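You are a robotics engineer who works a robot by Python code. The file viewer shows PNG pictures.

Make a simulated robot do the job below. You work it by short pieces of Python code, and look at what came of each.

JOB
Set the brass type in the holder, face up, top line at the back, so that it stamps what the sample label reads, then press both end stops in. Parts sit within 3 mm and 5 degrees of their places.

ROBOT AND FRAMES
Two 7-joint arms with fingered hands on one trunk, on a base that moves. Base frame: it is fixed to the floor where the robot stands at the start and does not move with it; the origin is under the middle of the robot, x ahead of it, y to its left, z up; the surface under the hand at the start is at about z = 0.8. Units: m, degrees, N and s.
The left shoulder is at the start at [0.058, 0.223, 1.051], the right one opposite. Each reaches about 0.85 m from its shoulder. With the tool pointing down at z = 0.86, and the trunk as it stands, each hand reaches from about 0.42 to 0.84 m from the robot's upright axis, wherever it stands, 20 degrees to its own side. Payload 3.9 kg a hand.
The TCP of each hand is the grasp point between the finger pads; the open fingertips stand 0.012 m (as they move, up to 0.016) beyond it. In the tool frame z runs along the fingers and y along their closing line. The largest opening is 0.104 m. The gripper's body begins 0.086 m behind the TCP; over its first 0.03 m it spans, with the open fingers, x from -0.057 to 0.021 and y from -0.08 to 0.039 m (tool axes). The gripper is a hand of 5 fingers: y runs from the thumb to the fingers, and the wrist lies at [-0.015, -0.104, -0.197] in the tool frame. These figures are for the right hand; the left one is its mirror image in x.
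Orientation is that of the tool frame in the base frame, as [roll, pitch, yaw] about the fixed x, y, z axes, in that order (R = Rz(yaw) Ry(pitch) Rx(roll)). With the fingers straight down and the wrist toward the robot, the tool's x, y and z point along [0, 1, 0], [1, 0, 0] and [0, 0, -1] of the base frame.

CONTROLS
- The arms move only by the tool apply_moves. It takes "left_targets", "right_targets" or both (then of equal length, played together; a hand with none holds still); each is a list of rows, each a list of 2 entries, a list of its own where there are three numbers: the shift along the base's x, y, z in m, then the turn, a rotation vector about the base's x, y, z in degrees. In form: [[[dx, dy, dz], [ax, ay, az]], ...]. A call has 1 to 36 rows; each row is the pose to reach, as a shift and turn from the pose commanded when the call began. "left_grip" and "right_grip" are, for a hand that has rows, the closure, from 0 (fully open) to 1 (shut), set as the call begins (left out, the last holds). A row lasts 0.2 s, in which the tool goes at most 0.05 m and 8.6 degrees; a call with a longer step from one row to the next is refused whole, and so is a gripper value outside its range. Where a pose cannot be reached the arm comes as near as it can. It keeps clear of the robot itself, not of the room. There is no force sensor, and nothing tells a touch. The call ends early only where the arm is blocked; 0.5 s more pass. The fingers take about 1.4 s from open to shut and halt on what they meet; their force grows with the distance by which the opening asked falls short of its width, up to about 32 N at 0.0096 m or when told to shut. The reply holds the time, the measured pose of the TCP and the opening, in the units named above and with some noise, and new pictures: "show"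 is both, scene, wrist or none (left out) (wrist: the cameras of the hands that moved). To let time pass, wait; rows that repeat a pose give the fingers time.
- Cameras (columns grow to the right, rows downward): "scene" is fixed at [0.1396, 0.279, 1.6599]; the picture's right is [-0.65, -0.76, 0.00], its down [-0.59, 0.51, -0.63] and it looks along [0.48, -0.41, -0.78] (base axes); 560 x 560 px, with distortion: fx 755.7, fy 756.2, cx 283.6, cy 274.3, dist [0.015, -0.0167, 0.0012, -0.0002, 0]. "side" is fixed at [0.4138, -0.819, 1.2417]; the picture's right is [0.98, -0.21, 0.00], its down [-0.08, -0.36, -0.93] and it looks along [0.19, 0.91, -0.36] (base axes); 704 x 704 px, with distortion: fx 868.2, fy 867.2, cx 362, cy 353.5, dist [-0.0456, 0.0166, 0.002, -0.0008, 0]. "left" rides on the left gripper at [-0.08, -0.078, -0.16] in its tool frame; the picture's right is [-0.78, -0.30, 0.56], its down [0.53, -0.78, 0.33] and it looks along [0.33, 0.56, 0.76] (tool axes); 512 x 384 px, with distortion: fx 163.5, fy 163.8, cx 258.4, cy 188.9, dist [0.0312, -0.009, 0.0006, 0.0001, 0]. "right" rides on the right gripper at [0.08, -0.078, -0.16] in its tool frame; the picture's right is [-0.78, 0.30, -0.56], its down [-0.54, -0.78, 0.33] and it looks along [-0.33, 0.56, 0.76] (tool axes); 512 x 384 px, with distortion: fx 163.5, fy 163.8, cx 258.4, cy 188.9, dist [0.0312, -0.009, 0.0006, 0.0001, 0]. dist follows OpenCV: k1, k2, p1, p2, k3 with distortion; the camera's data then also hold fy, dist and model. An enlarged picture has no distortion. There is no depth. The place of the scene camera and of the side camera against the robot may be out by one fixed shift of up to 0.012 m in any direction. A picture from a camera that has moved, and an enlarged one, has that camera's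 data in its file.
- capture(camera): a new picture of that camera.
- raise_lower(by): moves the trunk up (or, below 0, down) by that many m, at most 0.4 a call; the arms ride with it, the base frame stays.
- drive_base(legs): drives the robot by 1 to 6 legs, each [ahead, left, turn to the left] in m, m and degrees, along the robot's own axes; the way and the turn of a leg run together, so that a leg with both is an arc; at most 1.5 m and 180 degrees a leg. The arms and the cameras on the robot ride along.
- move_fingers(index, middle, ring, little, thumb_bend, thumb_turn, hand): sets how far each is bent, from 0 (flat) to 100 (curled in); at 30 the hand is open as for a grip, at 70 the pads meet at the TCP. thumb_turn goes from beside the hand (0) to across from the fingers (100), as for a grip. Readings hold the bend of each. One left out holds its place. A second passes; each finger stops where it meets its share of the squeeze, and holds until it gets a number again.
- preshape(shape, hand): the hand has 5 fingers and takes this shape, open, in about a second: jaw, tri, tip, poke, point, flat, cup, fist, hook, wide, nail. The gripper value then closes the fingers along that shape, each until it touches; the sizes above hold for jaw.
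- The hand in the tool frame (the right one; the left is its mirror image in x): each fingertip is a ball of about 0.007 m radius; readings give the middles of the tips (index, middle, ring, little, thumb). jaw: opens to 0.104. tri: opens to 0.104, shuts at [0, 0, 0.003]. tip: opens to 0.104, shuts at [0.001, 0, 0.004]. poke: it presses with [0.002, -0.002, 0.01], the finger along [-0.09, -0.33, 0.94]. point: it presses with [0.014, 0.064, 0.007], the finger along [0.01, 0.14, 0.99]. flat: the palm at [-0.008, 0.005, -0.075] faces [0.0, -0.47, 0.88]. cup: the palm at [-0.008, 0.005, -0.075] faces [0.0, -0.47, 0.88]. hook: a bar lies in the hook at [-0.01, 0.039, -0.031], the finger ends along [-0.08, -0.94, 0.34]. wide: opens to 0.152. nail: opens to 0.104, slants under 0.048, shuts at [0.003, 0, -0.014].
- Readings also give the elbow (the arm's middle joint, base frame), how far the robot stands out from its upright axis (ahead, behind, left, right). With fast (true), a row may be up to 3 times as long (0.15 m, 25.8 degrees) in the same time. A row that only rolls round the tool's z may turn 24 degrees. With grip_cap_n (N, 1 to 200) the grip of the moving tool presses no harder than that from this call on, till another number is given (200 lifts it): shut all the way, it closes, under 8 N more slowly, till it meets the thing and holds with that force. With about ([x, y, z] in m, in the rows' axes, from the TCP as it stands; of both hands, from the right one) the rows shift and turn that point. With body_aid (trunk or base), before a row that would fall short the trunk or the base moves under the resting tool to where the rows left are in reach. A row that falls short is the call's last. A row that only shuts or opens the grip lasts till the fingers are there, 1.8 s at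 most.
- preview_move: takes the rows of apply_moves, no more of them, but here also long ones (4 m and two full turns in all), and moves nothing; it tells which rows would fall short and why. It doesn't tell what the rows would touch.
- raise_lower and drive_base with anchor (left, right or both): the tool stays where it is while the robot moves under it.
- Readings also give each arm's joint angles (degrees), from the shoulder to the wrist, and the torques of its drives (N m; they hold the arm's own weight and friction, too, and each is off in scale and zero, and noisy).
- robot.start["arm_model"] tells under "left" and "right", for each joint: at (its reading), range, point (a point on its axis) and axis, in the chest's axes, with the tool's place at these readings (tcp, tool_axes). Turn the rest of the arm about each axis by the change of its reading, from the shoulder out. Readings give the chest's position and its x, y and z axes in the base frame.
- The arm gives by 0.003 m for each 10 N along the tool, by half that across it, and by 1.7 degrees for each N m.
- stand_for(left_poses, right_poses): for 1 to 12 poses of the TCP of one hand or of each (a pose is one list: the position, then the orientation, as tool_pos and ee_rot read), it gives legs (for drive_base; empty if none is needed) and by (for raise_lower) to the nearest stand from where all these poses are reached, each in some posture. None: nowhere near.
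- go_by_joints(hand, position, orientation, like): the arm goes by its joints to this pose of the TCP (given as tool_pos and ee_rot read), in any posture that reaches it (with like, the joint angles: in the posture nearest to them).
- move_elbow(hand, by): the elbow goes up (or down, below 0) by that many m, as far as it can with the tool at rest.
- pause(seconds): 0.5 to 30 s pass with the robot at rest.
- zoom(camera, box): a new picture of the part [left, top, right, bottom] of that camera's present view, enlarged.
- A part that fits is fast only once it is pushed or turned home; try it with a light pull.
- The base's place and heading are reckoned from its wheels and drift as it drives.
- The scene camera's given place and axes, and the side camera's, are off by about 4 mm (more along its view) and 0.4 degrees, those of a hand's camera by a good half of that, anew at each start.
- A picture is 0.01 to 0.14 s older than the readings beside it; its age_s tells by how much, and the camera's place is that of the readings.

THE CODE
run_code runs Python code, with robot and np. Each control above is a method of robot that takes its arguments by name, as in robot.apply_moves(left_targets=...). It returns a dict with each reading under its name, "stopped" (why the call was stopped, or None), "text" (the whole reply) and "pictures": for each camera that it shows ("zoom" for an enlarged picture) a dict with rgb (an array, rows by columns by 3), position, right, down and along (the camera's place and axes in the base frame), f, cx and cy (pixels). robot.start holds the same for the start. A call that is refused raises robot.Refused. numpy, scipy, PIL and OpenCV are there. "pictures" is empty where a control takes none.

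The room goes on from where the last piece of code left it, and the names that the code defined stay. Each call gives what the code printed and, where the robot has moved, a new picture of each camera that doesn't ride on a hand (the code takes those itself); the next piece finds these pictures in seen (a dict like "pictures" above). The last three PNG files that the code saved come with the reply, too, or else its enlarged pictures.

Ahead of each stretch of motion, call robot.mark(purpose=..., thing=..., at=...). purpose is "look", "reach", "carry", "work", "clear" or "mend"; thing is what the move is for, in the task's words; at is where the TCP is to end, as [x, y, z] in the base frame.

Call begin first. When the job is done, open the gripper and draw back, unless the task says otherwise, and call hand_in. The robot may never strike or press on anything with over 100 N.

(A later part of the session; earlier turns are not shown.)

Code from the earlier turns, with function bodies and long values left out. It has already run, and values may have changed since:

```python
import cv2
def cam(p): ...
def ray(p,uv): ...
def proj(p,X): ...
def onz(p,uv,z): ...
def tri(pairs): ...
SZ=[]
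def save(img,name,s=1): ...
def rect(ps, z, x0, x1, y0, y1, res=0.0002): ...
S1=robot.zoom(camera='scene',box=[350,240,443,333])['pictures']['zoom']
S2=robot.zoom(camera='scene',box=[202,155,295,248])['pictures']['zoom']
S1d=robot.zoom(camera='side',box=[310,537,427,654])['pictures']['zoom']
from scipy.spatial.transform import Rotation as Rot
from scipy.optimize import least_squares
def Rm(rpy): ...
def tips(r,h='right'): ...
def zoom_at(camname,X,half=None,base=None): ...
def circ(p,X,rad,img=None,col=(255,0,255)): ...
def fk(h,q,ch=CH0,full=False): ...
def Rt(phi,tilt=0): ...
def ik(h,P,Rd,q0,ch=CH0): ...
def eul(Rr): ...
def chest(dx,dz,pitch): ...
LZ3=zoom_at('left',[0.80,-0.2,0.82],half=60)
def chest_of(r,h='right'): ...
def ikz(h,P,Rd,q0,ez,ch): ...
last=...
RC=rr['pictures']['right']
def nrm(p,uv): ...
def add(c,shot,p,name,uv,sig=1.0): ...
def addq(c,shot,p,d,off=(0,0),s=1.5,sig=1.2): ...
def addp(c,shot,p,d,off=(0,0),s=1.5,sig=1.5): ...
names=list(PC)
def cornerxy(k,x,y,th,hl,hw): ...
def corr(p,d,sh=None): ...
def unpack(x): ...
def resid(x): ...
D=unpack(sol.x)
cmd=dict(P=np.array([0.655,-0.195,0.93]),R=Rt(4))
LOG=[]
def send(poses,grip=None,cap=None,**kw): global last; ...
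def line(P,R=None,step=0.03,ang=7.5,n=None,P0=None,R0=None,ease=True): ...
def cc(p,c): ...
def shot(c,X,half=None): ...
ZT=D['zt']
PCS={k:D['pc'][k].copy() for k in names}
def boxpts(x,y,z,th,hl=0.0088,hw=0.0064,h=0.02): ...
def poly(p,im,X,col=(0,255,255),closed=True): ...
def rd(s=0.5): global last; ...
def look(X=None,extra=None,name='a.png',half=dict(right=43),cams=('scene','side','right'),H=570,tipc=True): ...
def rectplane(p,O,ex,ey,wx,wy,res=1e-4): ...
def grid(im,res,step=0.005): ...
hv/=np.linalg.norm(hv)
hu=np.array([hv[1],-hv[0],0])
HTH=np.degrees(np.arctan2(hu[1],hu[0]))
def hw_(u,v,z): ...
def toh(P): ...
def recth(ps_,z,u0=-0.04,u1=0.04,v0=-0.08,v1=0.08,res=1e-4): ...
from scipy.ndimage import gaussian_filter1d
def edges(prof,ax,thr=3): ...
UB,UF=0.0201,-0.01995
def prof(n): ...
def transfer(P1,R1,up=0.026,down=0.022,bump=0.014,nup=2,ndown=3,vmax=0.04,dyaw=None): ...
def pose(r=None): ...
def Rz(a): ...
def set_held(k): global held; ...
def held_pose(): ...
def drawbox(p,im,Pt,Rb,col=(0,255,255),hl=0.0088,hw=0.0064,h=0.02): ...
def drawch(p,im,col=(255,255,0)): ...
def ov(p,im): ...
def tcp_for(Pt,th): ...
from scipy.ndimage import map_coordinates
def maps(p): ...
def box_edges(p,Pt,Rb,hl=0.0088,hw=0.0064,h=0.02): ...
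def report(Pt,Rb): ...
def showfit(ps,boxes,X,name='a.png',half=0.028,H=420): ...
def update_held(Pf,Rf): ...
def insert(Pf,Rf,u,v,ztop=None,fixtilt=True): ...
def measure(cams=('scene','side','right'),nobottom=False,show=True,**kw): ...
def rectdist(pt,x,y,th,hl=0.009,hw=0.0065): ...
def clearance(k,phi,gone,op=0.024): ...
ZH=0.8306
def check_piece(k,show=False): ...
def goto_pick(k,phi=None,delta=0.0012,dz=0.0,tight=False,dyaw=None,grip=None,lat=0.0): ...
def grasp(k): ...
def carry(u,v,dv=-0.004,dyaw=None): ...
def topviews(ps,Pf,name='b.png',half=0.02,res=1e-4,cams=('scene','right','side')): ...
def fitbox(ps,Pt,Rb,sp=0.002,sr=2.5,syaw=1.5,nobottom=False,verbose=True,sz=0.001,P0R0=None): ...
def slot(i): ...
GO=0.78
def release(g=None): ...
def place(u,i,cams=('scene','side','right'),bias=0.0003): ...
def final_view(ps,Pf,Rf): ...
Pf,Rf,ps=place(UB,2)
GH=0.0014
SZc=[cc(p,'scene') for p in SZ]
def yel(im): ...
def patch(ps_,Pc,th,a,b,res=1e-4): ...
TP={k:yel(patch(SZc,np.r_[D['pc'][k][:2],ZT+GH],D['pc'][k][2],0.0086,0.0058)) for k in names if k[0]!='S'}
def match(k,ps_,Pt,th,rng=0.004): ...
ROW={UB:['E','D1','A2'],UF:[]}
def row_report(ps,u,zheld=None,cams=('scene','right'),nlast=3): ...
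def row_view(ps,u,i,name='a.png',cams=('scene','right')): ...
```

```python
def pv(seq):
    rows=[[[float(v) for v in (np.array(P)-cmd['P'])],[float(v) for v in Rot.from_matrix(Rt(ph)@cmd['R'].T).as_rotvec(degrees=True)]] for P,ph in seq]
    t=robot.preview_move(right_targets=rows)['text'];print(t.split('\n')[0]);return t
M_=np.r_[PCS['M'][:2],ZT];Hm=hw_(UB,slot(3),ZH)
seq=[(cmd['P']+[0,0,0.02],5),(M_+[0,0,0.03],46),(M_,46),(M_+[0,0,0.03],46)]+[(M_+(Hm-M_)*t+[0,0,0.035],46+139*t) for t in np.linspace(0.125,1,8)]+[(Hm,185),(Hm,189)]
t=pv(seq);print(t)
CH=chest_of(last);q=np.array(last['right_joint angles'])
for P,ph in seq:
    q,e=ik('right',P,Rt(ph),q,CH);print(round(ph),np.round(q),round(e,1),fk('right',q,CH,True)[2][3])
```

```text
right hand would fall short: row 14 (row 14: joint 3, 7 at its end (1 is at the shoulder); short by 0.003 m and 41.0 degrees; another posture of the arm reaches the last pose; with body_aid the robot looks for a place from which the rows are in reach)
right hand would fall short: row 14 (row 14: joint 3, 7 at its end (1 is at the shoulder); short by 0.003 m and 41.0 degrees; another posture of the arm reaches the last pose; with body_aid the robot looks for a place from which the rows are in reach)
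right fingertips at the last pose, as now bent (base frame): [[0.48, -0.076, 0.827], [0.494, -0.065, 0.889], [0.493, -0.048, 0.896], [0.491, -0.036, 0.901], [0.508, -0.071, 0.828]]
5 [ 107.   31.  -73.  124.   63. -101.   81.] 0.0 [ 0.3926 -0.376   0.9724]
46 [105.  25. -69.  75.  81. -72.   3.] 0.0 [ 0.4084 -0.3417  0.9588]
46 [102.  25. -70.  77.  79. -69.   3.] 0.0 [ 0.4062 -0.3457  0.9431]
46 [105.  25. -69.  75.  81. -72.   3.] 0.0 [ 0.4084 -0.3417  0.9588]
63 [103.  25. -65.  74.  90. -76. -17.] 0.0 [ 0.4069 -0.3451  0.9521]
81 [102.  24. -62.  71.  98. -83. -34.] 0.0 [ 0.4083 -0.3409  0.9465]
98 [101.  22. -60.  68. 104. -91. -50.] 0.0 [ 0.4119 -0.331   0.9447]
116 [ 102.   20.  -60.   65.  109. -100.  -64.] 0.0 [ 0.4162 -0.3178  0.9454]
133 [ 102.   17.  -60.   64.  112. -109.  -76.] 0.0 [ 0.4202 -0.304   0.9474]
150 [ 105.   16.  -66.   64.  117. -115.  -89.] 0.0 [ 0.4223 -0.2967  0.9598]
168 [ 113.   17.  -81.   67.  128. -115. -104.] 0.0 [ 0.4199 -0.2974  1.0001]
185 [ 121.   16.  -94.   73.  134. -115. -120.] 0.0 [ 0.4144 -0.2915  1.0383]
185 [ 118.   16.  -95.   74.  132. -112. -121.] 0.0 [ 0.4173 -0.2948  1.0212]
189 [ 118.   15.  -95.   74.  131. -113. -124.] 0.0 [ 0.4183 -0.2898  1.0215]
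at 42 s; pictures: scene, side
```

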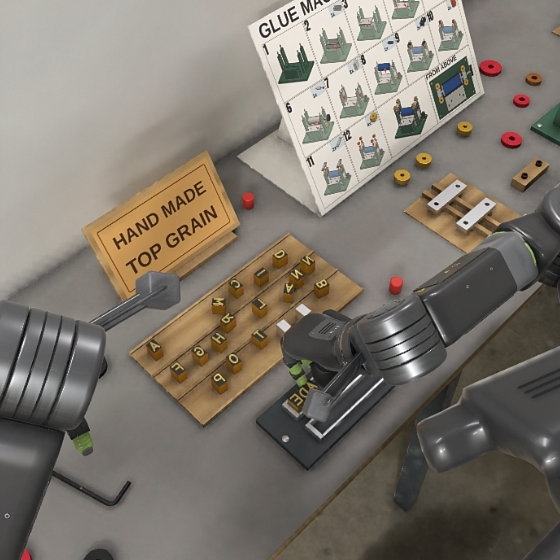

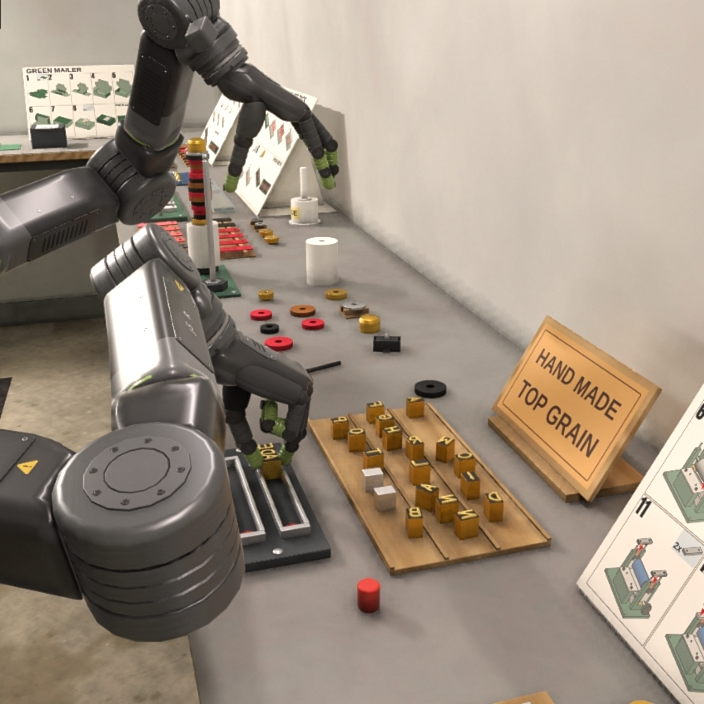

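```python
def send(poses,grip=None,cap=None,**kw):
    global last
    rows=[];prev=np.zeros(3)
    for P,R in poses:
        rv=Rot.from_matrix(R@cmd['R'].T).as_rotvec(degrees=True);n=np.linalg.norm(rv)
        if n>90:
            alt=rv/n*(n-360)
            if np.linalg.norm(alt-prev)<np.linalg.norm(rv-prev): rv=alt
        prev=rv;rows.append([[float(v) for v in (P-cmd['P'])],[float(v) for v in rv]])
    a=dict(right_targets=rows,**kw)
    if grip is not None: a['right_grip']=float(grip)
    if cap is not None: a['grip_cap_n']=cap
    r=robot.apply_moves(**a);last=r
    cmd['P']=np.array(poses[-1][0],float);cmd['R']=poses[-1][1]
    e=(np.array(r['right_tool_pos'])-cmd['P'])*1e3;er=Rot.from_matrix(Rm(r['right_ee_rot'])@cmd['R'].T).as_rotvec(degrees=True)
    LOG.append((cmd['P'].copy(),cmd['R'],r))
    print('t',r['time_s'],'n',len(rows),'err',np.round(e,1),np.round(er,1),'w',r['right_width'],'elb',r['right_elbow'][2],'q',np.round(r['right_joint angles']).astype(int),'STOP '+str(r['stopped']) if r['stopped'] else '')
    if r['stopped'] or 'short' in r['text']: print(r['text']);raise RuntimeError('stopped')
    return r
import re
src_px=dict(scene=1.2,side=1.2,right=6.0)
def fitbox(ps,Pt,Rb,sp=0.0015,sr=2.5,syaw=1.5,nobottom=False,verbose=True,sz=0.0008):
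    cs=list(ps);x=np.zeros(6+2*len(cs));used={};spx=np.repeat([src_px[c] for c in cs],2)
    def cur(x): return Pt+x[:3],Rot.from_rotvec(x[3:6]).as_matrix()@Rb
    for rng in(12,8,5,4):
        P_,R_=cur(x);M=[]
        for ci,(c,p) in enumerate(ps.items()):
            br,green,gly,f,sat=maps(p);cnt=0
            for a,b,fc in box_edges(p,P_,R_):
                ua,ub,uf=proj(p,P_+np.array([a,b,fc])@R_.T);t=(ub-ua)/np.linalg.norm(ub-ua);n=np.array([t[1],-t[0]])
                if n@(uf-ua)>0: n=-n
                if n@(ua-uf)<9: continue
                for s in np.linspace(0.08,0.92,12):
                    X=a+(b-a)*s
                    if nobottom and X[2]<-(0.010 if c=='side' else 0.007) and not(c=='side' and a[2]<-0.01 and b[2]<-0.01 and 0.25<s<0.75): continue
                    u0=proj(p,P_+R_@X)[0]+x[6+2*ci:8+2*ci];o=np.arange(-rng-3,rng+3.1,0.5);uv=u0+o[:,None]*n
                    g=lambda m:map_coordinates(m,[uv[:,1],uv[:,0]],order=1,mode='nearest')
                    pr=g(br);dg=-gaussian_filter1d(pr,1.5,order=1)*2;dg[:6]=0;dg[-6:]=0
                    i=int(np.argmax(dg*np.exp(-0.5*(o/rng)**2)))
                    if dg[i]<6 or i<6: continue
                    if g(green)[max(0,i-4):i+8].max()>0.3 or g(gly)[max(0,i-7):i-1].mean()>0.5: continue
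                    if pr[i+5]>0.45*pr[i-5]: continue
                    M.append((p,X,u0+o[i]*n,n,ci,0.8 if X[2]>-1e-5 else 1.3));cnt+=1
            used[c]=cnt
        if len(M)<8: print('fit: too few edges',used);return Pt,Rb
        def res(x):
            P_,R_=cur(x)
            e=np.array([(proj(p,P_+R_@X)[0]+x[6+2*ci:8+2*ci]-u)@n/w for p,X,u,n,ci,w in M])
            e=np.sign(e)*np.sqrt(np.log1p((e/1.5)**2))*1.5
            return np.r_[e*0.6,x[:3]/[sp,sp,sz],np.degrees(x[3:6])/[sr,sr,syaw],x[6:]/spx]
        s=least_squares(res,x,x_scale=[1e-3]*3+[0.02]*3+[1]*(2*len(cs)));x=s.x
    P_,R_=cur(x)
    if verbose: print('fit d',np.round(x[:3]*1e3,2),'rot',np.round(np.degrees(x[3:6]),1),used,'px',np.round(x[6:],1),'rms',round(float(np.sqrt(np.mean(s.fun[:len(M)]**2))),2))
    return P_,R_
release()
check_piece('M')
goto_pick('M',phi=PCS['M'][2]+180);grasp('M')
carry(UB,slot(3),dv=-0.005,dyaw=HTH-PCS['M'][2])
Pf,Rf,ps=measure();topviews(ps,Pf)
```

```text
t 43.1 n 1 err [0.2 0.8 0.5] [-0.1 -0.   0. ] w 0.0211 elb 0.968 q [105  32 -75 126  59 -99  82] 
open tips 0.0194 -0.019
fit d [ 0.09  0.09 -0.15] rot [-0.5  0.2  0. ] {'scene': 36, 'side': 60} px [-0.5 -0.  -0.2  0.6] rms 0.28
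t 46.1 n 13 err [ 1.3  1.5 -0.3] [-0.3 -0.  -0. ] w 0.0241 elb 0.9482 q [102  25 -70  77  78 -69   5] 
t 47.4 n 1 err [ 0.9  1.2 -0.2] [-0.3 -0.  -0. ] w 0.0183 elb 0.9482 q [102  26 -70  78  78 -69   5] 
tips [-0.0004, 0.0158, 0.0032] [0.0011, -0.0131, 0.0014] held [-0.2 -2.7 -0.2]
t 53.1 n 25 err [0.6 1.4 0.3] [-0.1  0.1  0.1] w 0.0166 elb 1.0445 q [ 121   17  -98   76  135 -111 -121] 
fit d [-0.04  0.09  0.67] rot [-0.2 -1.   0.5] {'scene': 0, 'side': 17, 'right': 11} px [ 0.   0.  -0.1 -0.4 -4.5 -1.1] rms 0.22
top(u,v,z mm) [ 20.82  19.44 843.07] bottom [ 21.05  19.23 823.07] tilt u,v, yaw [-0.6 -0.7  0.6]
at 53 s; pictures: scene, side, a.png, b.png
```

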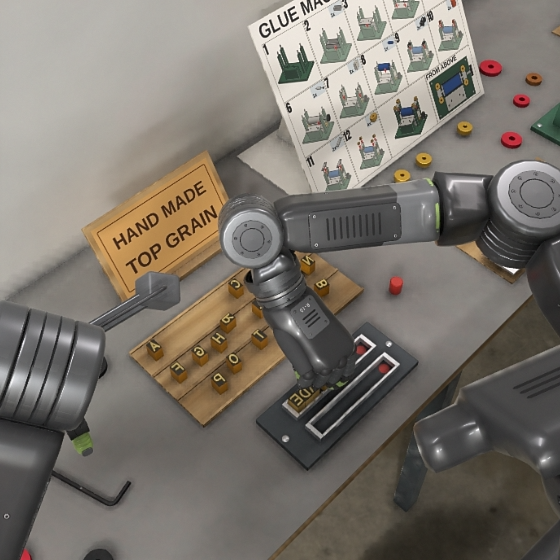

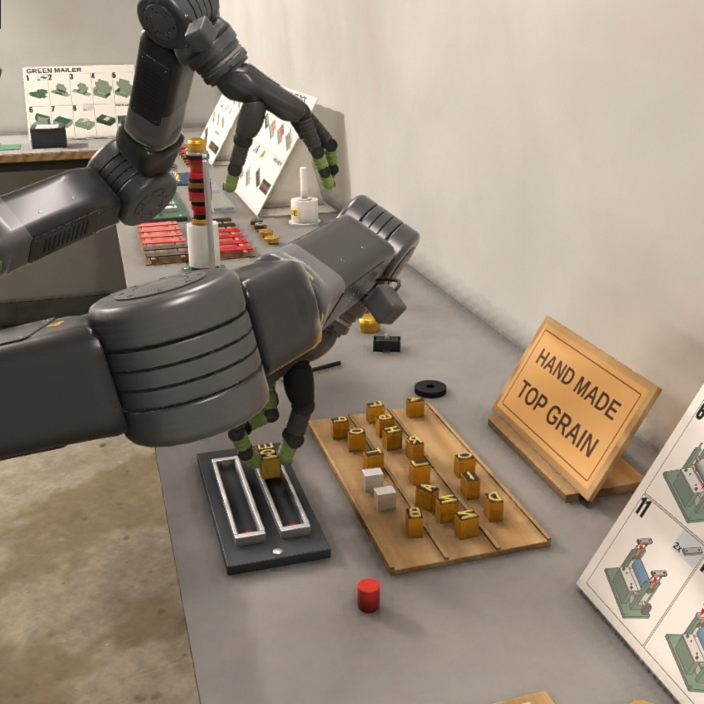

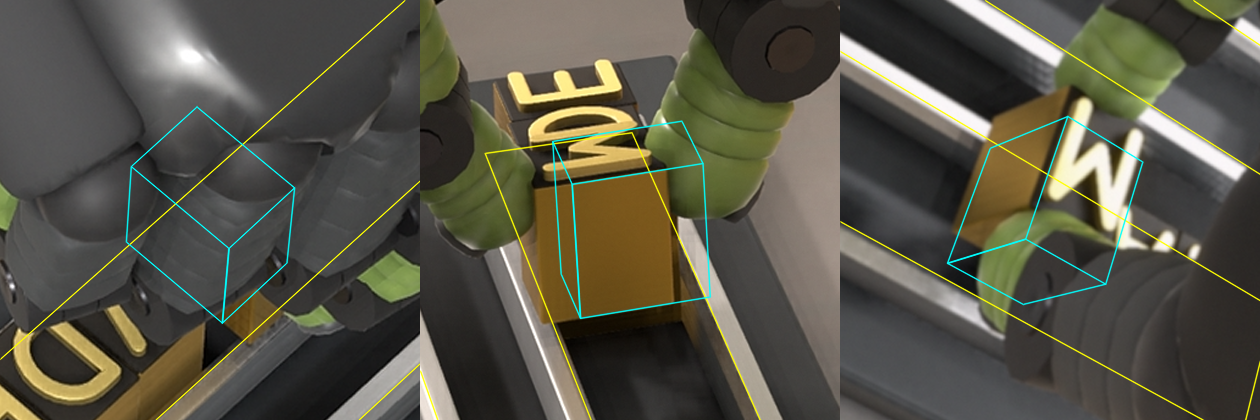

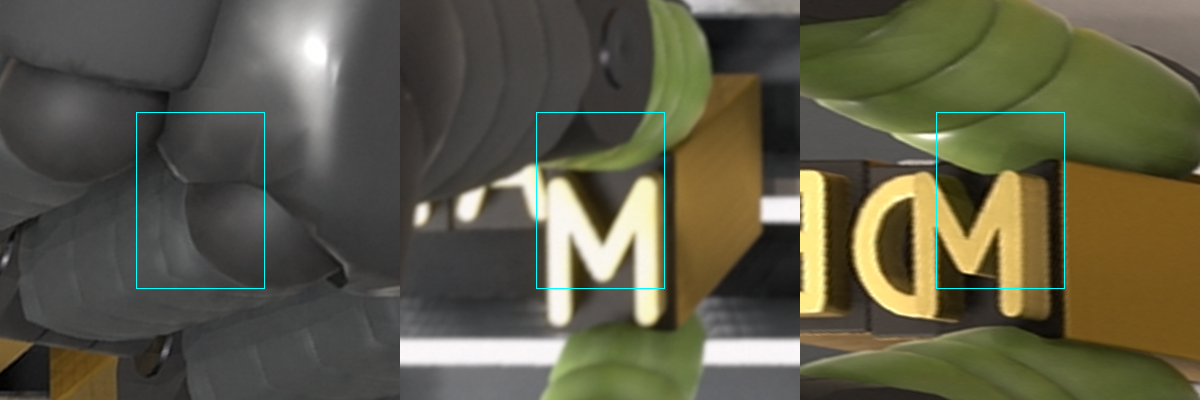

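```python
f=last['right_fingertips'];print(f[0],f[4])
def retip():
    f=last['right_fingertips'];held['p'][1]=(f[0][1]+f[4][1])/2+0.0003
retip()
P0,R0=held_pose();report(P0,R0)
Pf,Rf=fitbox({c:ps[c] for c in('side','right')},P0,R0);report(Pf,Rf)
for c in('side','right'):
    s,d,P=match('M',[ps[c]],Pf,HTH);print(c,s,d,toh(P))
showfit({c:ps[c] for c in('side','right')},[(Pf,Rf)],Pf-[0,0,0.008],H=560)
```

```text
[-0.0001, 0.0151, 0.0035] [-0.0001, -0.0133, 0.0023]
top(u,v,z mm) [ 17.47  19.35 842.4 ] bottom [ 17.36  19.24 822.4 ] tilt u,v, yaw [-0.3  0.3  0.1]
fit d [-0.58 -0.13  0.69] rot [-0.2 -0.9  0.3] {'side': 40, 'right': 26} px [-0.  -0.4 -3.2 -3.2] rms 0.41
top(u,v,z mm) [ 16.87  19.27 843.09] bottom [ 17.06  19.05 823.09] tilt u,v, yaw [-0.6 -0.5  0.4]
side 0.9758577942848206 1.0 [0.016  0.0198 0.8431]
right 0.4013051688671112 1.0 [0.0166 0.0177 0.8431]
at 53 s; pictures: a.png
```

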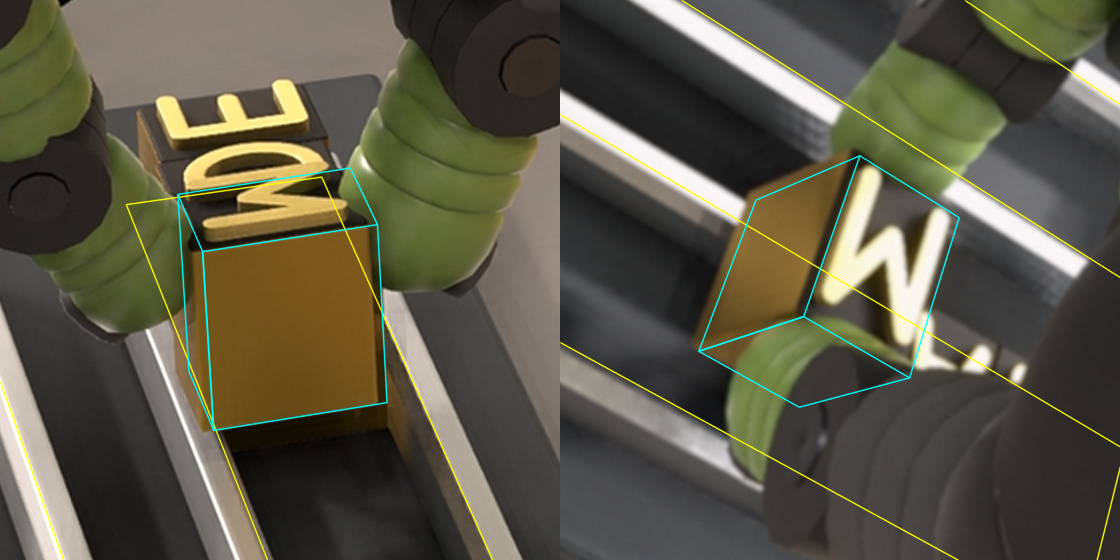

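```python
def yel(im):
    f=im.astype(np.float32);R_,G_,B_=f[...,0],f[...,1],f[...,2]
    a=np.clip((G_/(R_+1)-0.70)/0.08,0,1)*np.clip((R_-G_-0)/8,0,1)*np.clip((G_-B_-35)/25,0,1)*np.clip((R_-110)/35,0,1)
    b=np.clip((G_-215)/20,0,1)*np.clip((G_-B_-8)/8,0,1)
    return np.maximum(a,b).astype(np.float32)
def fitbox(ps,Pt,Rb,sp=0.002,sr=2.5,syaw=1.5,nobottom=False,verbose=True,sz=0.0008,k=None):
    cs=list(ps);x=np.zeros(6+2*len(cs));used={};spx=np.repeat([src_px[c] for c in cs],2)
    def cur(x): return Pt+x[:3],Rot.from_rotvec(x[3:6]).as_matrix()@Rb
    GL=[];sc={}
    if k in TP:
        th=np.degrees(np.arctan2(Rb[1,0],Rb[0,0]))
        for ci,(c,p) in enumerate(ps.items()):
            s,d,P=match(k,[p],Pt,th,rng=0.005);sc[c]=(round(s,2),int(d))
            if s>0.75: GL.append((p,ci,proj(p,P+[0,0,GH])[0],1.0 if s>0.9 else 1.6))
    M=[]
    def res(x):
        P_,R_=cur(x)
        e=np.array([(proj(p,P_+R_@X)[0]+x[6+2*ci:8+2*ci]-u)@n/w for p,X,u,n,ci,w in M])
        e=np.sign(e)*np.sqrt(np.log1p((e/1.5)**2))*1.5
        g=np.array([(proj(p,P_+R_[:,2]*GH)[0]+x[6+2*ci:8+2*ci]-u)/(0.7*w) for p,ci,u,w in GL]).ravel()
        return np.r_[e*0.6,g,x[:3]/[sp,sp,sz],np.degrees(x[3:6])/[sr,sr,syaw],x[6:]/spx]
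    xs=[1e-3]*3+[0.02]*3+[1]*(2*len(cs))
    if GL: x=least_squares(res,x,x_scale=xs).x
    for rng in((7,5,4) if GL else (12,8,5,4)):
        P_,R_=cur(x);M=[]
        for ci,(c,p) in enumerate(ps.items()):
            br,green,gly,f,sat=maps(p);cnt=0
            for a,b,fc in box_edges(p,P_,R_):
                ua,ub,uf=proj(p,P_+np.array([a,b,fc])@R_.T);t=(ub-ua)/np.linalg.norm(ub-ua);n=np.array([t[1],-t[0]])
                if n@(uf-ua)>0: n=-n
                if n@(ua-uf)<9: continue
                for s in np.linspace(0.08,0.92,12):
                    X=a+(b-a)*s
                    if nobottom and X[2]<-(0.010 if c=='side' else 0.007) and not(c=='side' and a[2]<-0.01 and b[2]<-0.01 and 0.25<s<0.75): continue
                    u0=proj(p,P_+R_@X)[0]+x[6+2*ci:8+2*ci];o=np.arange(-rng-3,rng+3.1,0.5);uv=u0+o[:,None]*n
                    g=lambda m:map_coordinates(m,[uv[:,1],uv[:,0]],order=1,mode='nearest')
                    pr=g(br);dg=-gaussian_filter1d(pr,1.5,order=1)*2;dg[:6]=0;dg[-6:]=0
                    i=int(np.argmax(dg*np.exp(-0.5*(o/rng)**2)))
                    if dg[i]<5 or i<6: continue
                    if g(green)[max(0,i-4):i+8].max()>0.3 or g(gly)[max(0,i-7):i-1].mean()>0.5: continue
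                    if pr[i+5]>(0.72 if c=='side' else 0.45)*pr[i-5]: continue
                    M.append((p,X,u0+o[i]*n,n,ci,0.8 if X[2]>-1e-5 else 1.3));cnt+=1
            used[c]=cnt
        if len(M)<8 and not GL: print('fit: too few edges',used);return Pt,Rb
        s=least_squares(res,x,x_scale=xs);x=s.x
    P_,R_=cur(x)
    if verbose: print('fit d',np.round(x[:3]*1e3,1),'rot',np.round(np.degrees(x[3:6]),1),list(used.values()),list(sc.values()),'px',np.round(x[6:],1))
    return P_,R_
def measure(cams=('scene','side','right'),nobottom=False,show=True,**kw):
    Pt,Rb=held_pose();X=Pt-[0,0,0.008]
    ps={c:shot(c,X,43 if c=='right' else None) for c in cams}
    Pf,Rf=fitbox(ps,Pt,Rb,nobottom=nobottom,k=held['k'],**kw);report(Pf,Rf)
    if show: showfit(ps,[(Pf,Rf)],X)
    return Pf,Rf,ps
def insert(Pf,Rf,u,v,ztop=None,fixtilt=True):
    ztop=ztop or ZH+0.0009
    mid=Pf-Rf[:,2]*0.014;h=toh(mid)
    yaw=Rot.from_matrix(Rz(HTH).T@Rf).as_euler('xyz',degrees=True)
    yw=(yaw[2]+90)%180-90
    rv=np.zeros(3)
    if abs(yw)>1.0: rv[2]=-yw
    if fixtilt:
        t=np.degrees(np.cross(Rf[:,2],[0,0,1]))
        if np.linalg.norm(t)>2.0: rv[:2]=t[:2]*0.8
    dR=Rot.from_rotvec(rv,degrees=True).as_matrix()
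    P0=cmd['P'];Pm=pose()[0];rot_shift=(mid-Pm)-dR@(mid-Pm)
    e=Pm-P0  # present following error: about half of it goes away in the next move
    du=(u-h[0]+0.5*e@hu)*hu+rot_shift;dv=(v-h[1]+0.6*e@hv)*hv;dz=np.array([0,0,ztop-Pf[2]]);R1=dR@cmd['R']
    rows=[(P0+du+dz*0.1,R1),(P0+du+dz*0.45,R1),(P0+du+dz*0.8+dv*0.3,R1),(P0+du+dz*0.93+dv*0.8,R1),(P0+du+dz+dv,R1)]
    if np.linalg.norm(du)>0.002: rows=[(P0+du,R1)]+rows
    return send(rows)
Pf,Rf=fitbox({c:ps[c] for c in('side','right')},P0,R0,k='M');report(Pf,Rf)
assert abs(toh(Pf)[0]-0.016)<0.0006
update_held(Pf,Rf)
insert(Pf,Rf,UB,slot(3)+0.0002)
ROW[UB].append('M')
Pf,Rf,ps=measure(cams=('side','right'),nobottom=True,show=False)
row_report(ps,UB,Pf[2],cams=('side','right'));row_view(ps,UB,3,cams=('side','right'))
```

```text
fit d [-1.4  0.1  0.6] rot [ 0.  -1.2 -0.3] [40, 26] [(0.96, 1), (0.76, 0)] px [-0.1 -0.4 -5.5 -0.7]
top(u,v,z mm) [ 16.04  19.52 843.  ] bottom [ 16.35  19.39 823.  ] tilt u,v, yaw [-0.4 -0.9 -0.2]
t 54.7 n 6 err [0.  0.3 0.9] [-0.1  0.2  0.1] w 0.0165 elb 1.0332 q [ 120   16  -98   75  133 -110 -122] 
fit d [ 0.7 -1.4 -0.1] rot [-0.3 -0.   0.1] [23, 6] [(0.96, 1), (0.76, 1)] px [-0.1 -0.2 -8.3  1.7]
top(u,v,z mm) [ 20.08  21.54 832.05] bottom [ 20.35  21.3  812.05] tilt u,v, yaw [-0.7 -0.8 -0.1]
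D1 side 0.98 du -0.4 dv +0.8 yaw +1 | right 0.00 du +4.5 dv +3.5 yaw -7
A2 side 0.99 du +0.1 dv +0.8 yaw +1 | right 0.55 du +0.6 dv -2.5 yaw +2
M side 0.96 du -0.1 dv -1.2 yaw +1 | right 0.75 du +1.3 dv -3.2 yaw +0
at 55 s; pictures: scene, side, a.png
```

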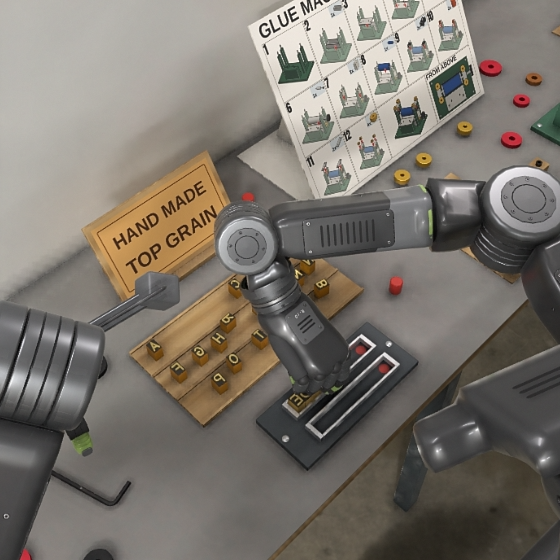

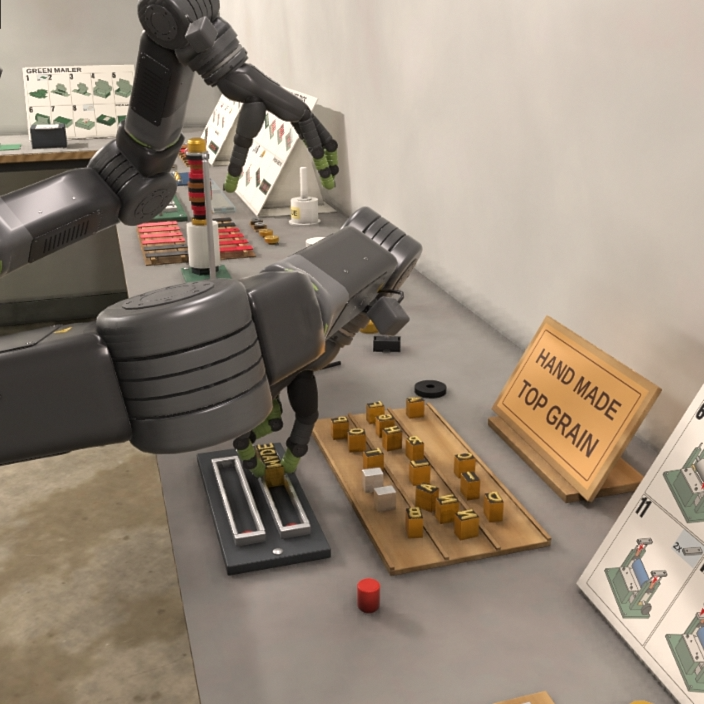

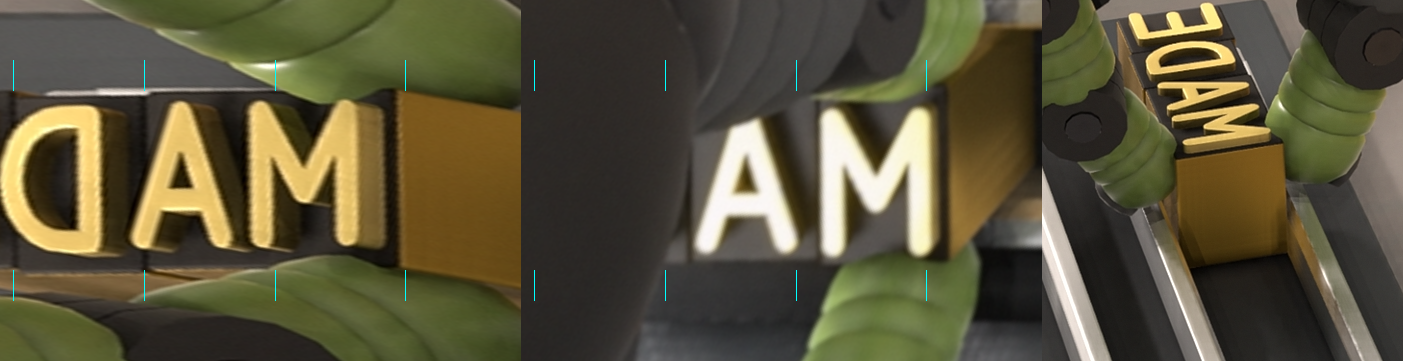

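```python
def grasp(k):
    r=send([(cmd['P'],cmd['R'])],grip=1.0,cap=8);set_held(k)
    print('tips',r['right_fingertips'][0],r['right_fingertips'][4],'held',np.round(held['p']*1e3,1))
    assert 0.0095<r['right_width']<0.0205
    retip()
def carry(u,v,dv=-0.004,dyaw=None):
    k=held['k']
    Pg,Rg=tcp_for(hw_(u,v+dv,ZH+0.0120),HTH)
    robot.mark(purpose='carry',thing='brass type '+(k[0] if k[0]!='S' else 'space'),at=[float(a) for a in tcp_for(hw_(u,v,ZH),HTH)[0]])
    send(transfer(Pg,Rg,down=0.016,dyaw=dyaw));retip()
def openmid():
    f=last['right_fingertips'];return (f[0][1]+f[4][1])/2
release()
print(openmid())
yaw_now=np.degrees(np.arctan2(cmd['R'][1,1],cmd['R'][0,1]))%360
goto_pick('S1',delta=0.0005,dyaw=PCS['S1'][2]-yaw_now);print(last['right_fingertips'][0],last['right_fingertips'][4])
grasp('S1');carry(UB,slot(4))
Pt,Rb=held_pose();report(Pt,Rb)
ps={c:shot(c,Pt-[0,0,0.008],43 if c=='right' else None) for c in('scene','side','right')}
showfit(ps,[(Pt,Rb)],Pt-[0,0,0.008]);topviews(ps,Pt,half=0.016,res=8e-5)
```

```text
t 56.1 n 1 err [0.  0.5 0.8] [-0.1  0.1  0.1] w 0.0232 elb 1.0376 q [ 120   16  -98   75  133 -110 -122] 
open tips 0.0192 -0.0191
4.99999999999997e-05
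t 62.5 n 30 err [0.6 0.2 0.3] [0.1 0.  0.1] w 0.0233 elb 1.1413 q [ 144   28 -126  110   77  -55   84] 
[-0.0002, 0.0192, 0.0041] [0.0, -0.0191, 0.0029]
t 63.8 n 1 err [0.5 0.2 0.3] [0.1 0.  0.1] w 0.0167 elb 1.142 q [ 144   28 -126  110   77  -55   84] 
tips [-0.0002, 0.0141, 0.0041] [0.0001, -0.0145, 0.0026] held [-0.2 -1.   0.3]
t 66.1 n 9 err [1.3 0.6 1.9] [-0.2 -0.  -0. ] w 0.0165 elb 1.1486 q [ 149   34 -119  128   76  -64   92] 
top(u,v,z mm) [ 21.4    6.32 844.51] bottom [ 21.4    6.22 824.51] tilt u,v, yaw [-0.3 -0.  -0. ]
at 66 s; pictures: scene, side, a.png, b.png
```

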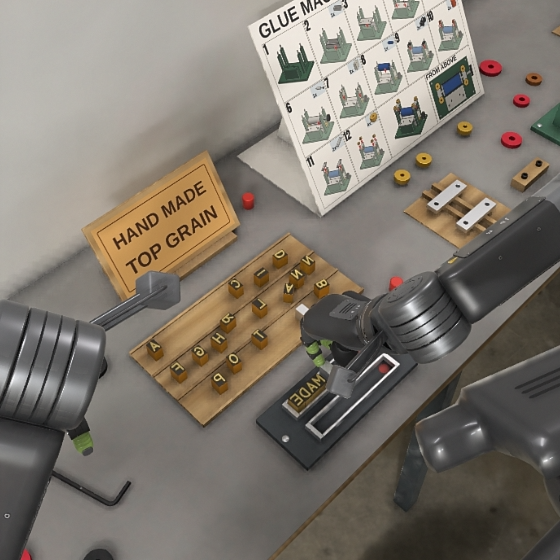

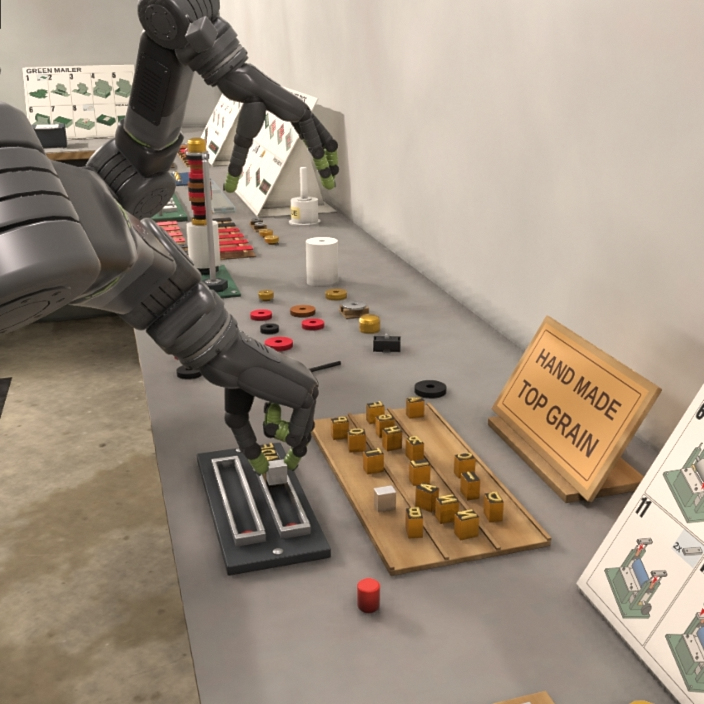

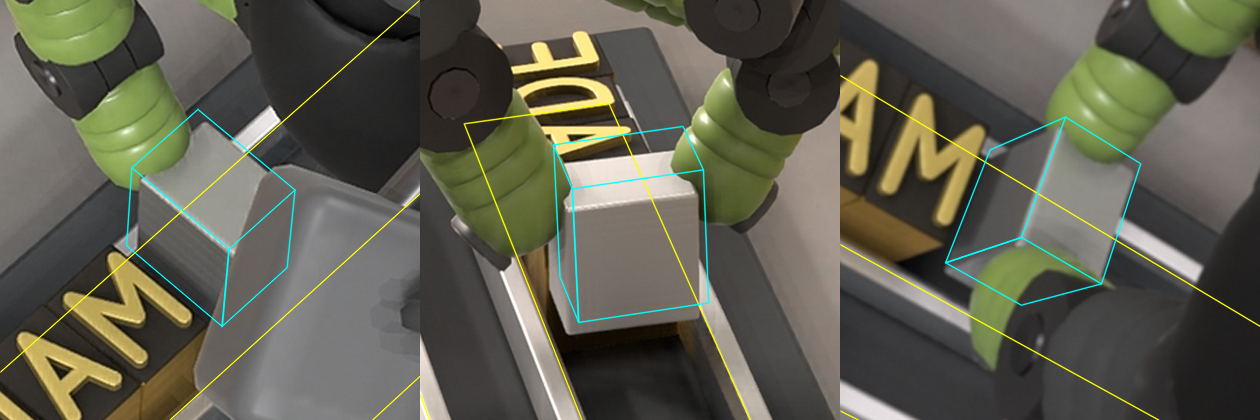

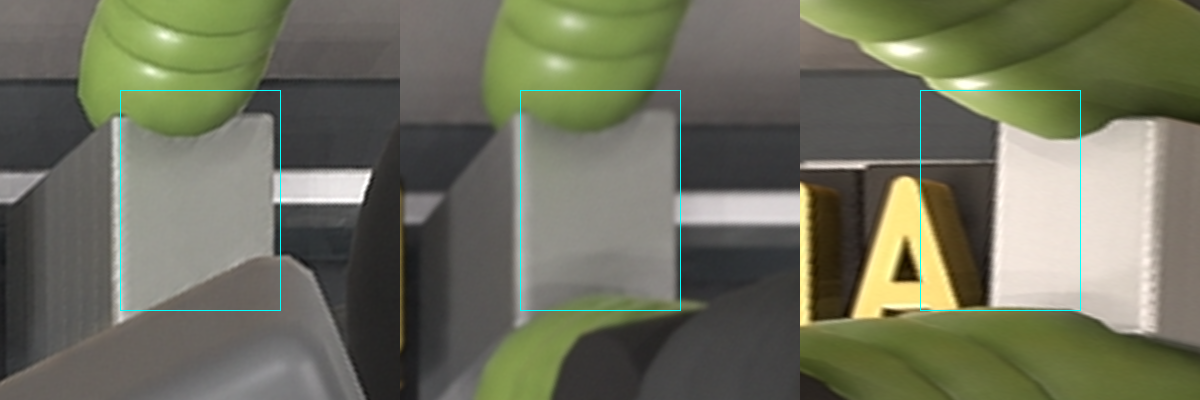

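```python
Pf=hw_(0.0202,0.00545,0.8417);Rf=Rz(HTH)@Rot.from_euler('y',1.2,degrees=True).as_matrix()
update_held(Pf,Rf)
insert(Pf,Rf,UB,slot(4)+0.0002,ztop=ZH+0.0001)
ROW[UB].append('S1')
Pt,Rb=held_pose();report(Pt,Rb)
ps={c:shot(c,Pt-[0,0,0.008],43 if c=='right' else None) for c in('scene','side','right')}
row_report(ps,UB,cams=('scene','side'));row_view(ps,UB,4)
```

```text
t 67.3 n 5 err [-0.4 -0.3  0.1] [-0.3  0.1 -0. ] w 0.0166 elb 1.1444 q [ 147   32 -120  128   73  -64   94] 
top(u,v,z mm) [ 19.35   9.63 828.9 ] bottom [ 18.89   9.6  808.91] tilt u,v, yaw [-0.1  1.3 -0. ]
A2 scene 1.00 du +0.4 dv -0.2 yaw +1 | side 0.98 du +0.2 dv +0.9 yaw +1
M scene 0.98 du +0.5 dv -0.3 yaw +1 | side 0.98 du +0.3 dv +0.7 yaw +1
at 67 s; pictures: scene, side, a.png
```

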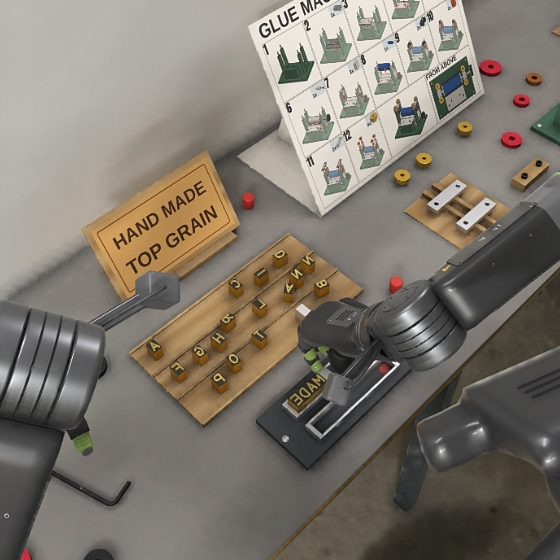

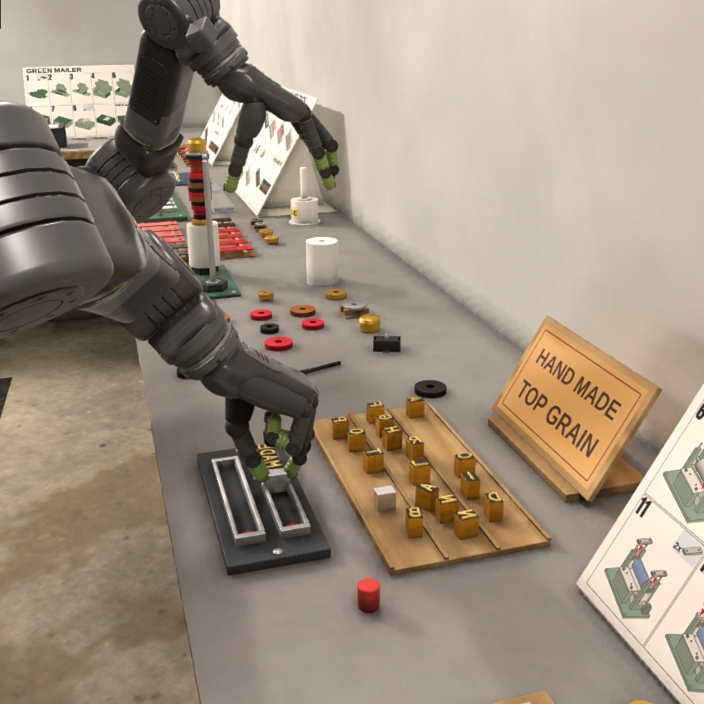

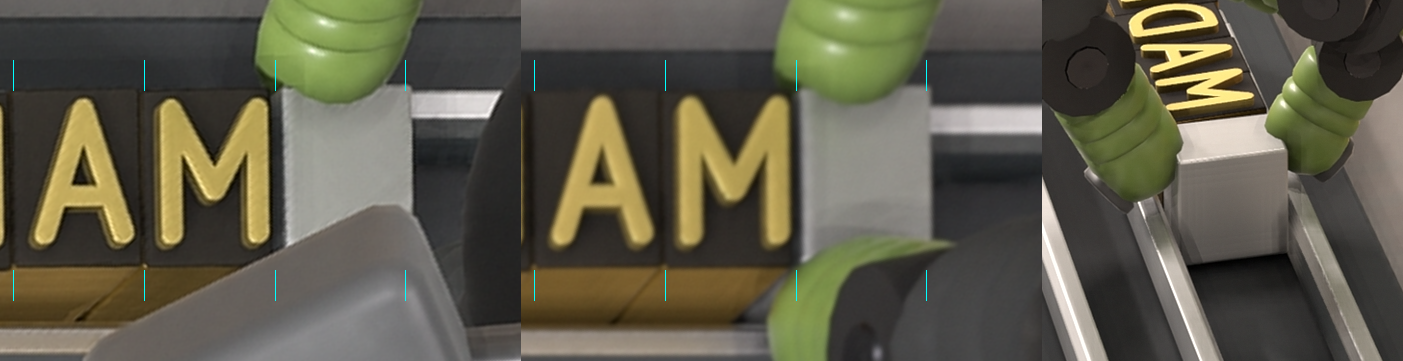

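```python
sc0=cc(robot.start['pictures']['scene'],'scene');sd0=cc(robot.start['pictures']['side'],'side');RCc=cc(RC,'right')
print('board top-left',tri([(sc0,(249,24)),(RCc,(806/2,203/2))]))
print('board bottom-left',tri([(sc0,(321,215)),(sd0,(576,584))]))
print('board foot back-left',onz(sc0,(237,155),0.804))
print('label top-right',tri([(sc0,(207,151)),(sd0,(661,388))]))
print('label bottom-right',tri([(sc0,(239,224)),(sd0,(590,502))]))
print('label top-left',tri([(sc0,(82,229)),(sd0,(548,316))]))
print('label foot right',onz(sc0,(237,239),0.81),onz(sd0,(642,481),0.81))
print('wall',onz(sc0,(225,157),0.802),onz(sd0,(455,290),0.802))
st2=tri([(cc(S2,'scene'),(838-560,249)),(cc(LZ3,'left'),((1178-768+.5)/1.5-.5,(832-576+.5)/1.5-.5))]);print('stop2',st2)
st1=tri([(cc(S1,'scene'),(281,247)),(cc(S1d,'side'),((1400-1120)*704/560,227*704/560))]);print('stop1',st1)
D2_=np.r_[PCS['D2'][:2],ZT]
t=pv([(cmd['P']+[0,0,0.02],5),((cmd['P']+D2_)/2+[0,0,0.03],45),(D2_+[0,0,0.03],88),(D2_,88),(D2_+[0,0,0.03],88),(hw_(UB,slot(5),ZH+0.02),5)])
CH=chest_of(last);q=np.array(last['right_joint angles'])
for P,ph in [((cmd['P']+D2_)/2+[0,0,0.03],45),(D2_+[0,0,0.03],88),(D2_,88)]:
    q,e=ik('right',P,Rt(ph),q,CH);print(round(ph),np.round(q),round(e,1),fk('right',q,CH,True)[2][[3,5]].ravel())
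```

```text
board top-left (array([ 0.8678, -0.2703,  1.0672]), [0.00022132511651828498, 0.00022132511651823104])
board bottom-left (array([ 0.7164, -0.2805,  0.8058]), [0.0010294211583876738, 0.0010294211583876053])
board foot back-left [[ 0.9082 -0.2657  0.804 ]]
label top-right (array([ 0.8417, -0.1656,  0.9188]), [0.0011934393745380112, 0.0011934393745379294])
label bottom-right (array([ 0.7805, -0.1707,  0.8098]), [0.00015753516649196376, 0.00015753516649197905])
label top-left (array([0.8238, 0.0497, 0.919 ]), [6.308504049614413e-05, 6.308504049606857e-05])
label foot right [[ 0.7587 -0.1498  0.81  ]] [[ 0.8483 -0.1456  0.81  ]]
wall [[ 0.9188 -0.2488  0.802 ]] [[0.8704 0.5293 0.802 ]]
stop2 (array([ 0.8046, -0.2081,  0.8258]), [7.714000957257881e-05, 7.714000957272533e-05])
stop1 (array([ 0.5443, -0.2673,  0.8224]), [9.341568513244988e-05, 9.341568513239893e-05])
every row is in reach
45 [ 140.   43. -118.  101.  108.  -45.    7.] 0.0 [ 0.3193 -0.4317  1.0923  0.525  -0.2121  1.0565]
88 [117.  25. -96.  43. 132. -84. -71.] 0.0 [ 0.4019 -0.3448  1.0177  0.6945 -0.2753  1.054 ]
88 [115.  26. -96.  45. 132. -81. -72.] 0.0 [ 0.4018 -0.3505  1.0036  0.6945 -0.2753  1.024 ]
at 67 s; pictures: scene, side
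```

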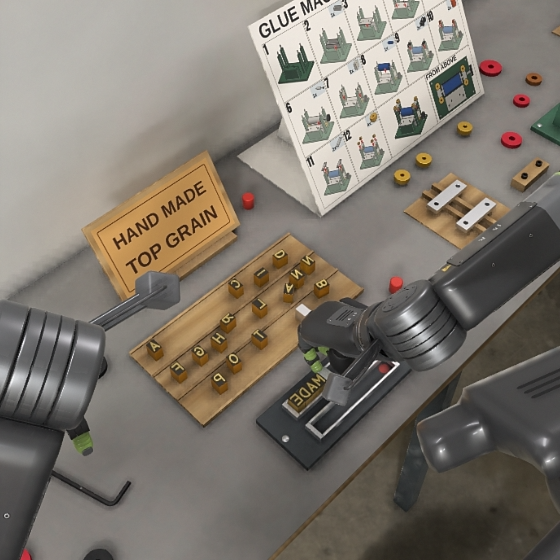

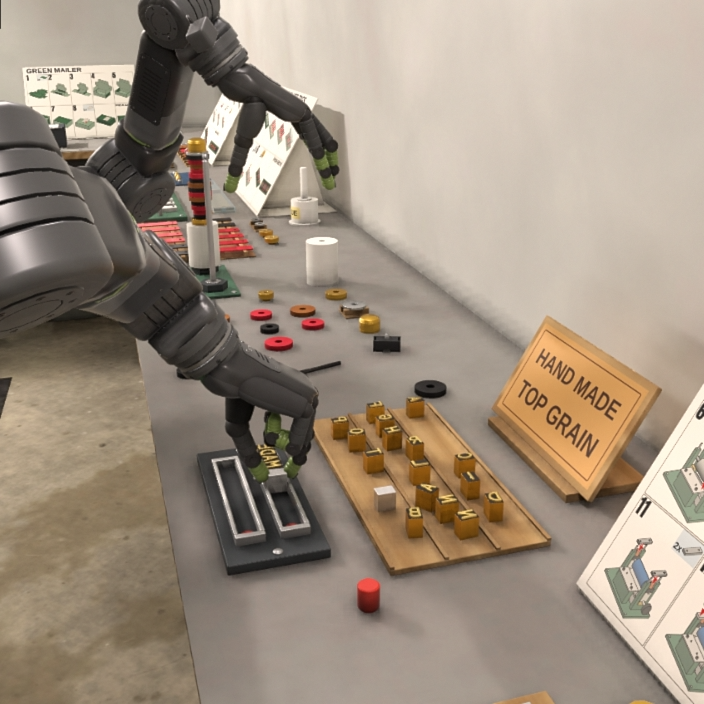

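```python
def nm(k): return 'brass type '+(k[0] if k[0]!='S' else 'space')
def yawnow(): 
    y=np.degrees(np.arctan2(cmd['R'][1,1],cmd['R'][0,1]));return y+360 if y<-100 else y
def goto_pick(k,phi=None,delta=0.0,dz=-0.0005,tight=False,grip=None):
    x,y,th=PCS[k];phi=th if phi is None else phi
    P=np.array([x,y,ZT+dz])+Rz(phi)[:,0]*(delta-openmid())
    robot.mark(purpose='reach',thing=nm(k),at=[float(v) for v in P])
    if tight:
        send(transfer(P+[0,0,0.016],Rt(phi),up=0.018,down=0.008,ndown=2,bump=0.012),grip=grip)
        e=pose()[0]-cmd['P']
        send(line(P-0.5*e,n=4))
    else:
        send(transfer(P,Rt(phi),up=0.018,down=0.022,ndown=3,bump=0.012),grip=grip)
    d=Rz(phi).T@(tips(last)[[0,4]].mean(0)-[x,y,ZT]);print('tip middle vs piece (along, across, up)',np.round(d*1e3,1))
    return d
def place(u,i,cams=('scene','side','right'),bias=0.0002):
    Pf,Rf,ps=measure(cams,show=False)
    P0,R0=held_pose()
    if np.linalg.norm(Pf-P0)>0.0035 or np.degrees(Rot.from_matrix(Rf@R0.T).magnitude())>6:
        showfit(ps,[(Pf,Rf)],Pf);raise RuntimeError('check the fit')
    update_held(Pf,Rf);showfit(ps,[(Pf,Rf)],Pf-[0,0,0.008],name='b.png',H=300,half=0.022)
    insert(Pf,Rf,u,slot(i)+bias,ztop=ZH+0.0012)
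    ROW[u].append(held['k'])
    Pf,Rf,ps=measure(cams,nobottom=True,show=False)
    row_report(ps,u,Pf[2],cams=('scene','right'),nlast=2);row_view(ps,u,i)
    return Pf,Rf,ps
release()
check_piece('D2')
d=goto_pick('D2',delta=-0.0005,tight=True)
grasp('D2');carry(UB,slot(5))
Pf,Rf,ps=place(UB,5)
```

```text
t 68.7 n 1 err [-0.4 -0.2  0.6] [-0.2 -0.  -0. ] w 0.0231 elb 1.1479 q [ 147   32 -120  128   73  -64   94] 
open tips 0.018 -0.0189
fit d [ 0.1  0.1 -0.1] rot [-0.3  0.5  0. ] [72, 72] [] px [-0.4  0.2 -0.   0.3]
t 72.5 n 17 err [-1.3 -0.2  1.4] [0.2 0.2 0.2] w 0.0242 elb 1.0128 q [115  26 -92  44 129 -83 -71] 
t 73.8 n 4 err [-0.4 -0.7 -0. ] [0.2 0.2 0.2] w 0.0242 elb 1.0122 q [115  27 -96  46 132 -80 -72] 
tip middle vs piece (along, across, up) [-1.1  0.2 -4.8]
t 75.2 n 1 err [-0.5 -0.7 -0.2] [0.2 0.2 0.2] w 0.0187 elb 1.0088 q [115  27 -96  46 132 -80 -72] 
tips [0.0014, 0.0128, 0.0027] [0.0003, -0.0149, 0.0021] held [ 0.2  0.7 -1.4]
t 79.3 n 18 err [-0.9  0.4 -1. ] [-0.2  0.1 -0.2] w 0.0187 elb 1.1418 q [ 148   36 -120  128   74  -64   90] 
fit d [-0.  -0.9  1.2] rot [-1.2  0.5  1.2] [31, 37, 36] [(0.9, 1), (0.8, 0), (0.97, 2)] px [-0.1 -0.9 -0.6 -0.1 -1.6 -3.6]
top(u,v,z mm) [ 19.1   -7.68 842.82] bottom [ 18.79  -8.23 822.83] tilt u,v, yaw [-1.5  0.9  0.9]
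t 80.6 n 5 err [0.3 0.7 0.3] [-0.3 -0.  -0.2] w 0.0165 elb 1.1363 q [ 146   35 -120  128   72  -64   92] 
fit d [-1.1 -0.6 -0.9] rot [ 1.6 -2.3 -0.5] [13, 25, 13] [(0.83, -2), (0.99, 1), (0.94, -1)] px [-0.6 -0.8 -0.8  0.6 -5.8 -5.4]
top(u,v,z mm) [ 19.97  -2.61 832.26] bottom [ 20.54  -2.69 812.27] tilt u,v, yaw [-0.2 -1.6  0.5]
D2 scene 0.83 du +0.3 dv +0.6 yaw -1 | right 0.94 du +0.2 dv +2.2 yaw +0
at 81 s; pictures: scene, side, b.png, a.png
```

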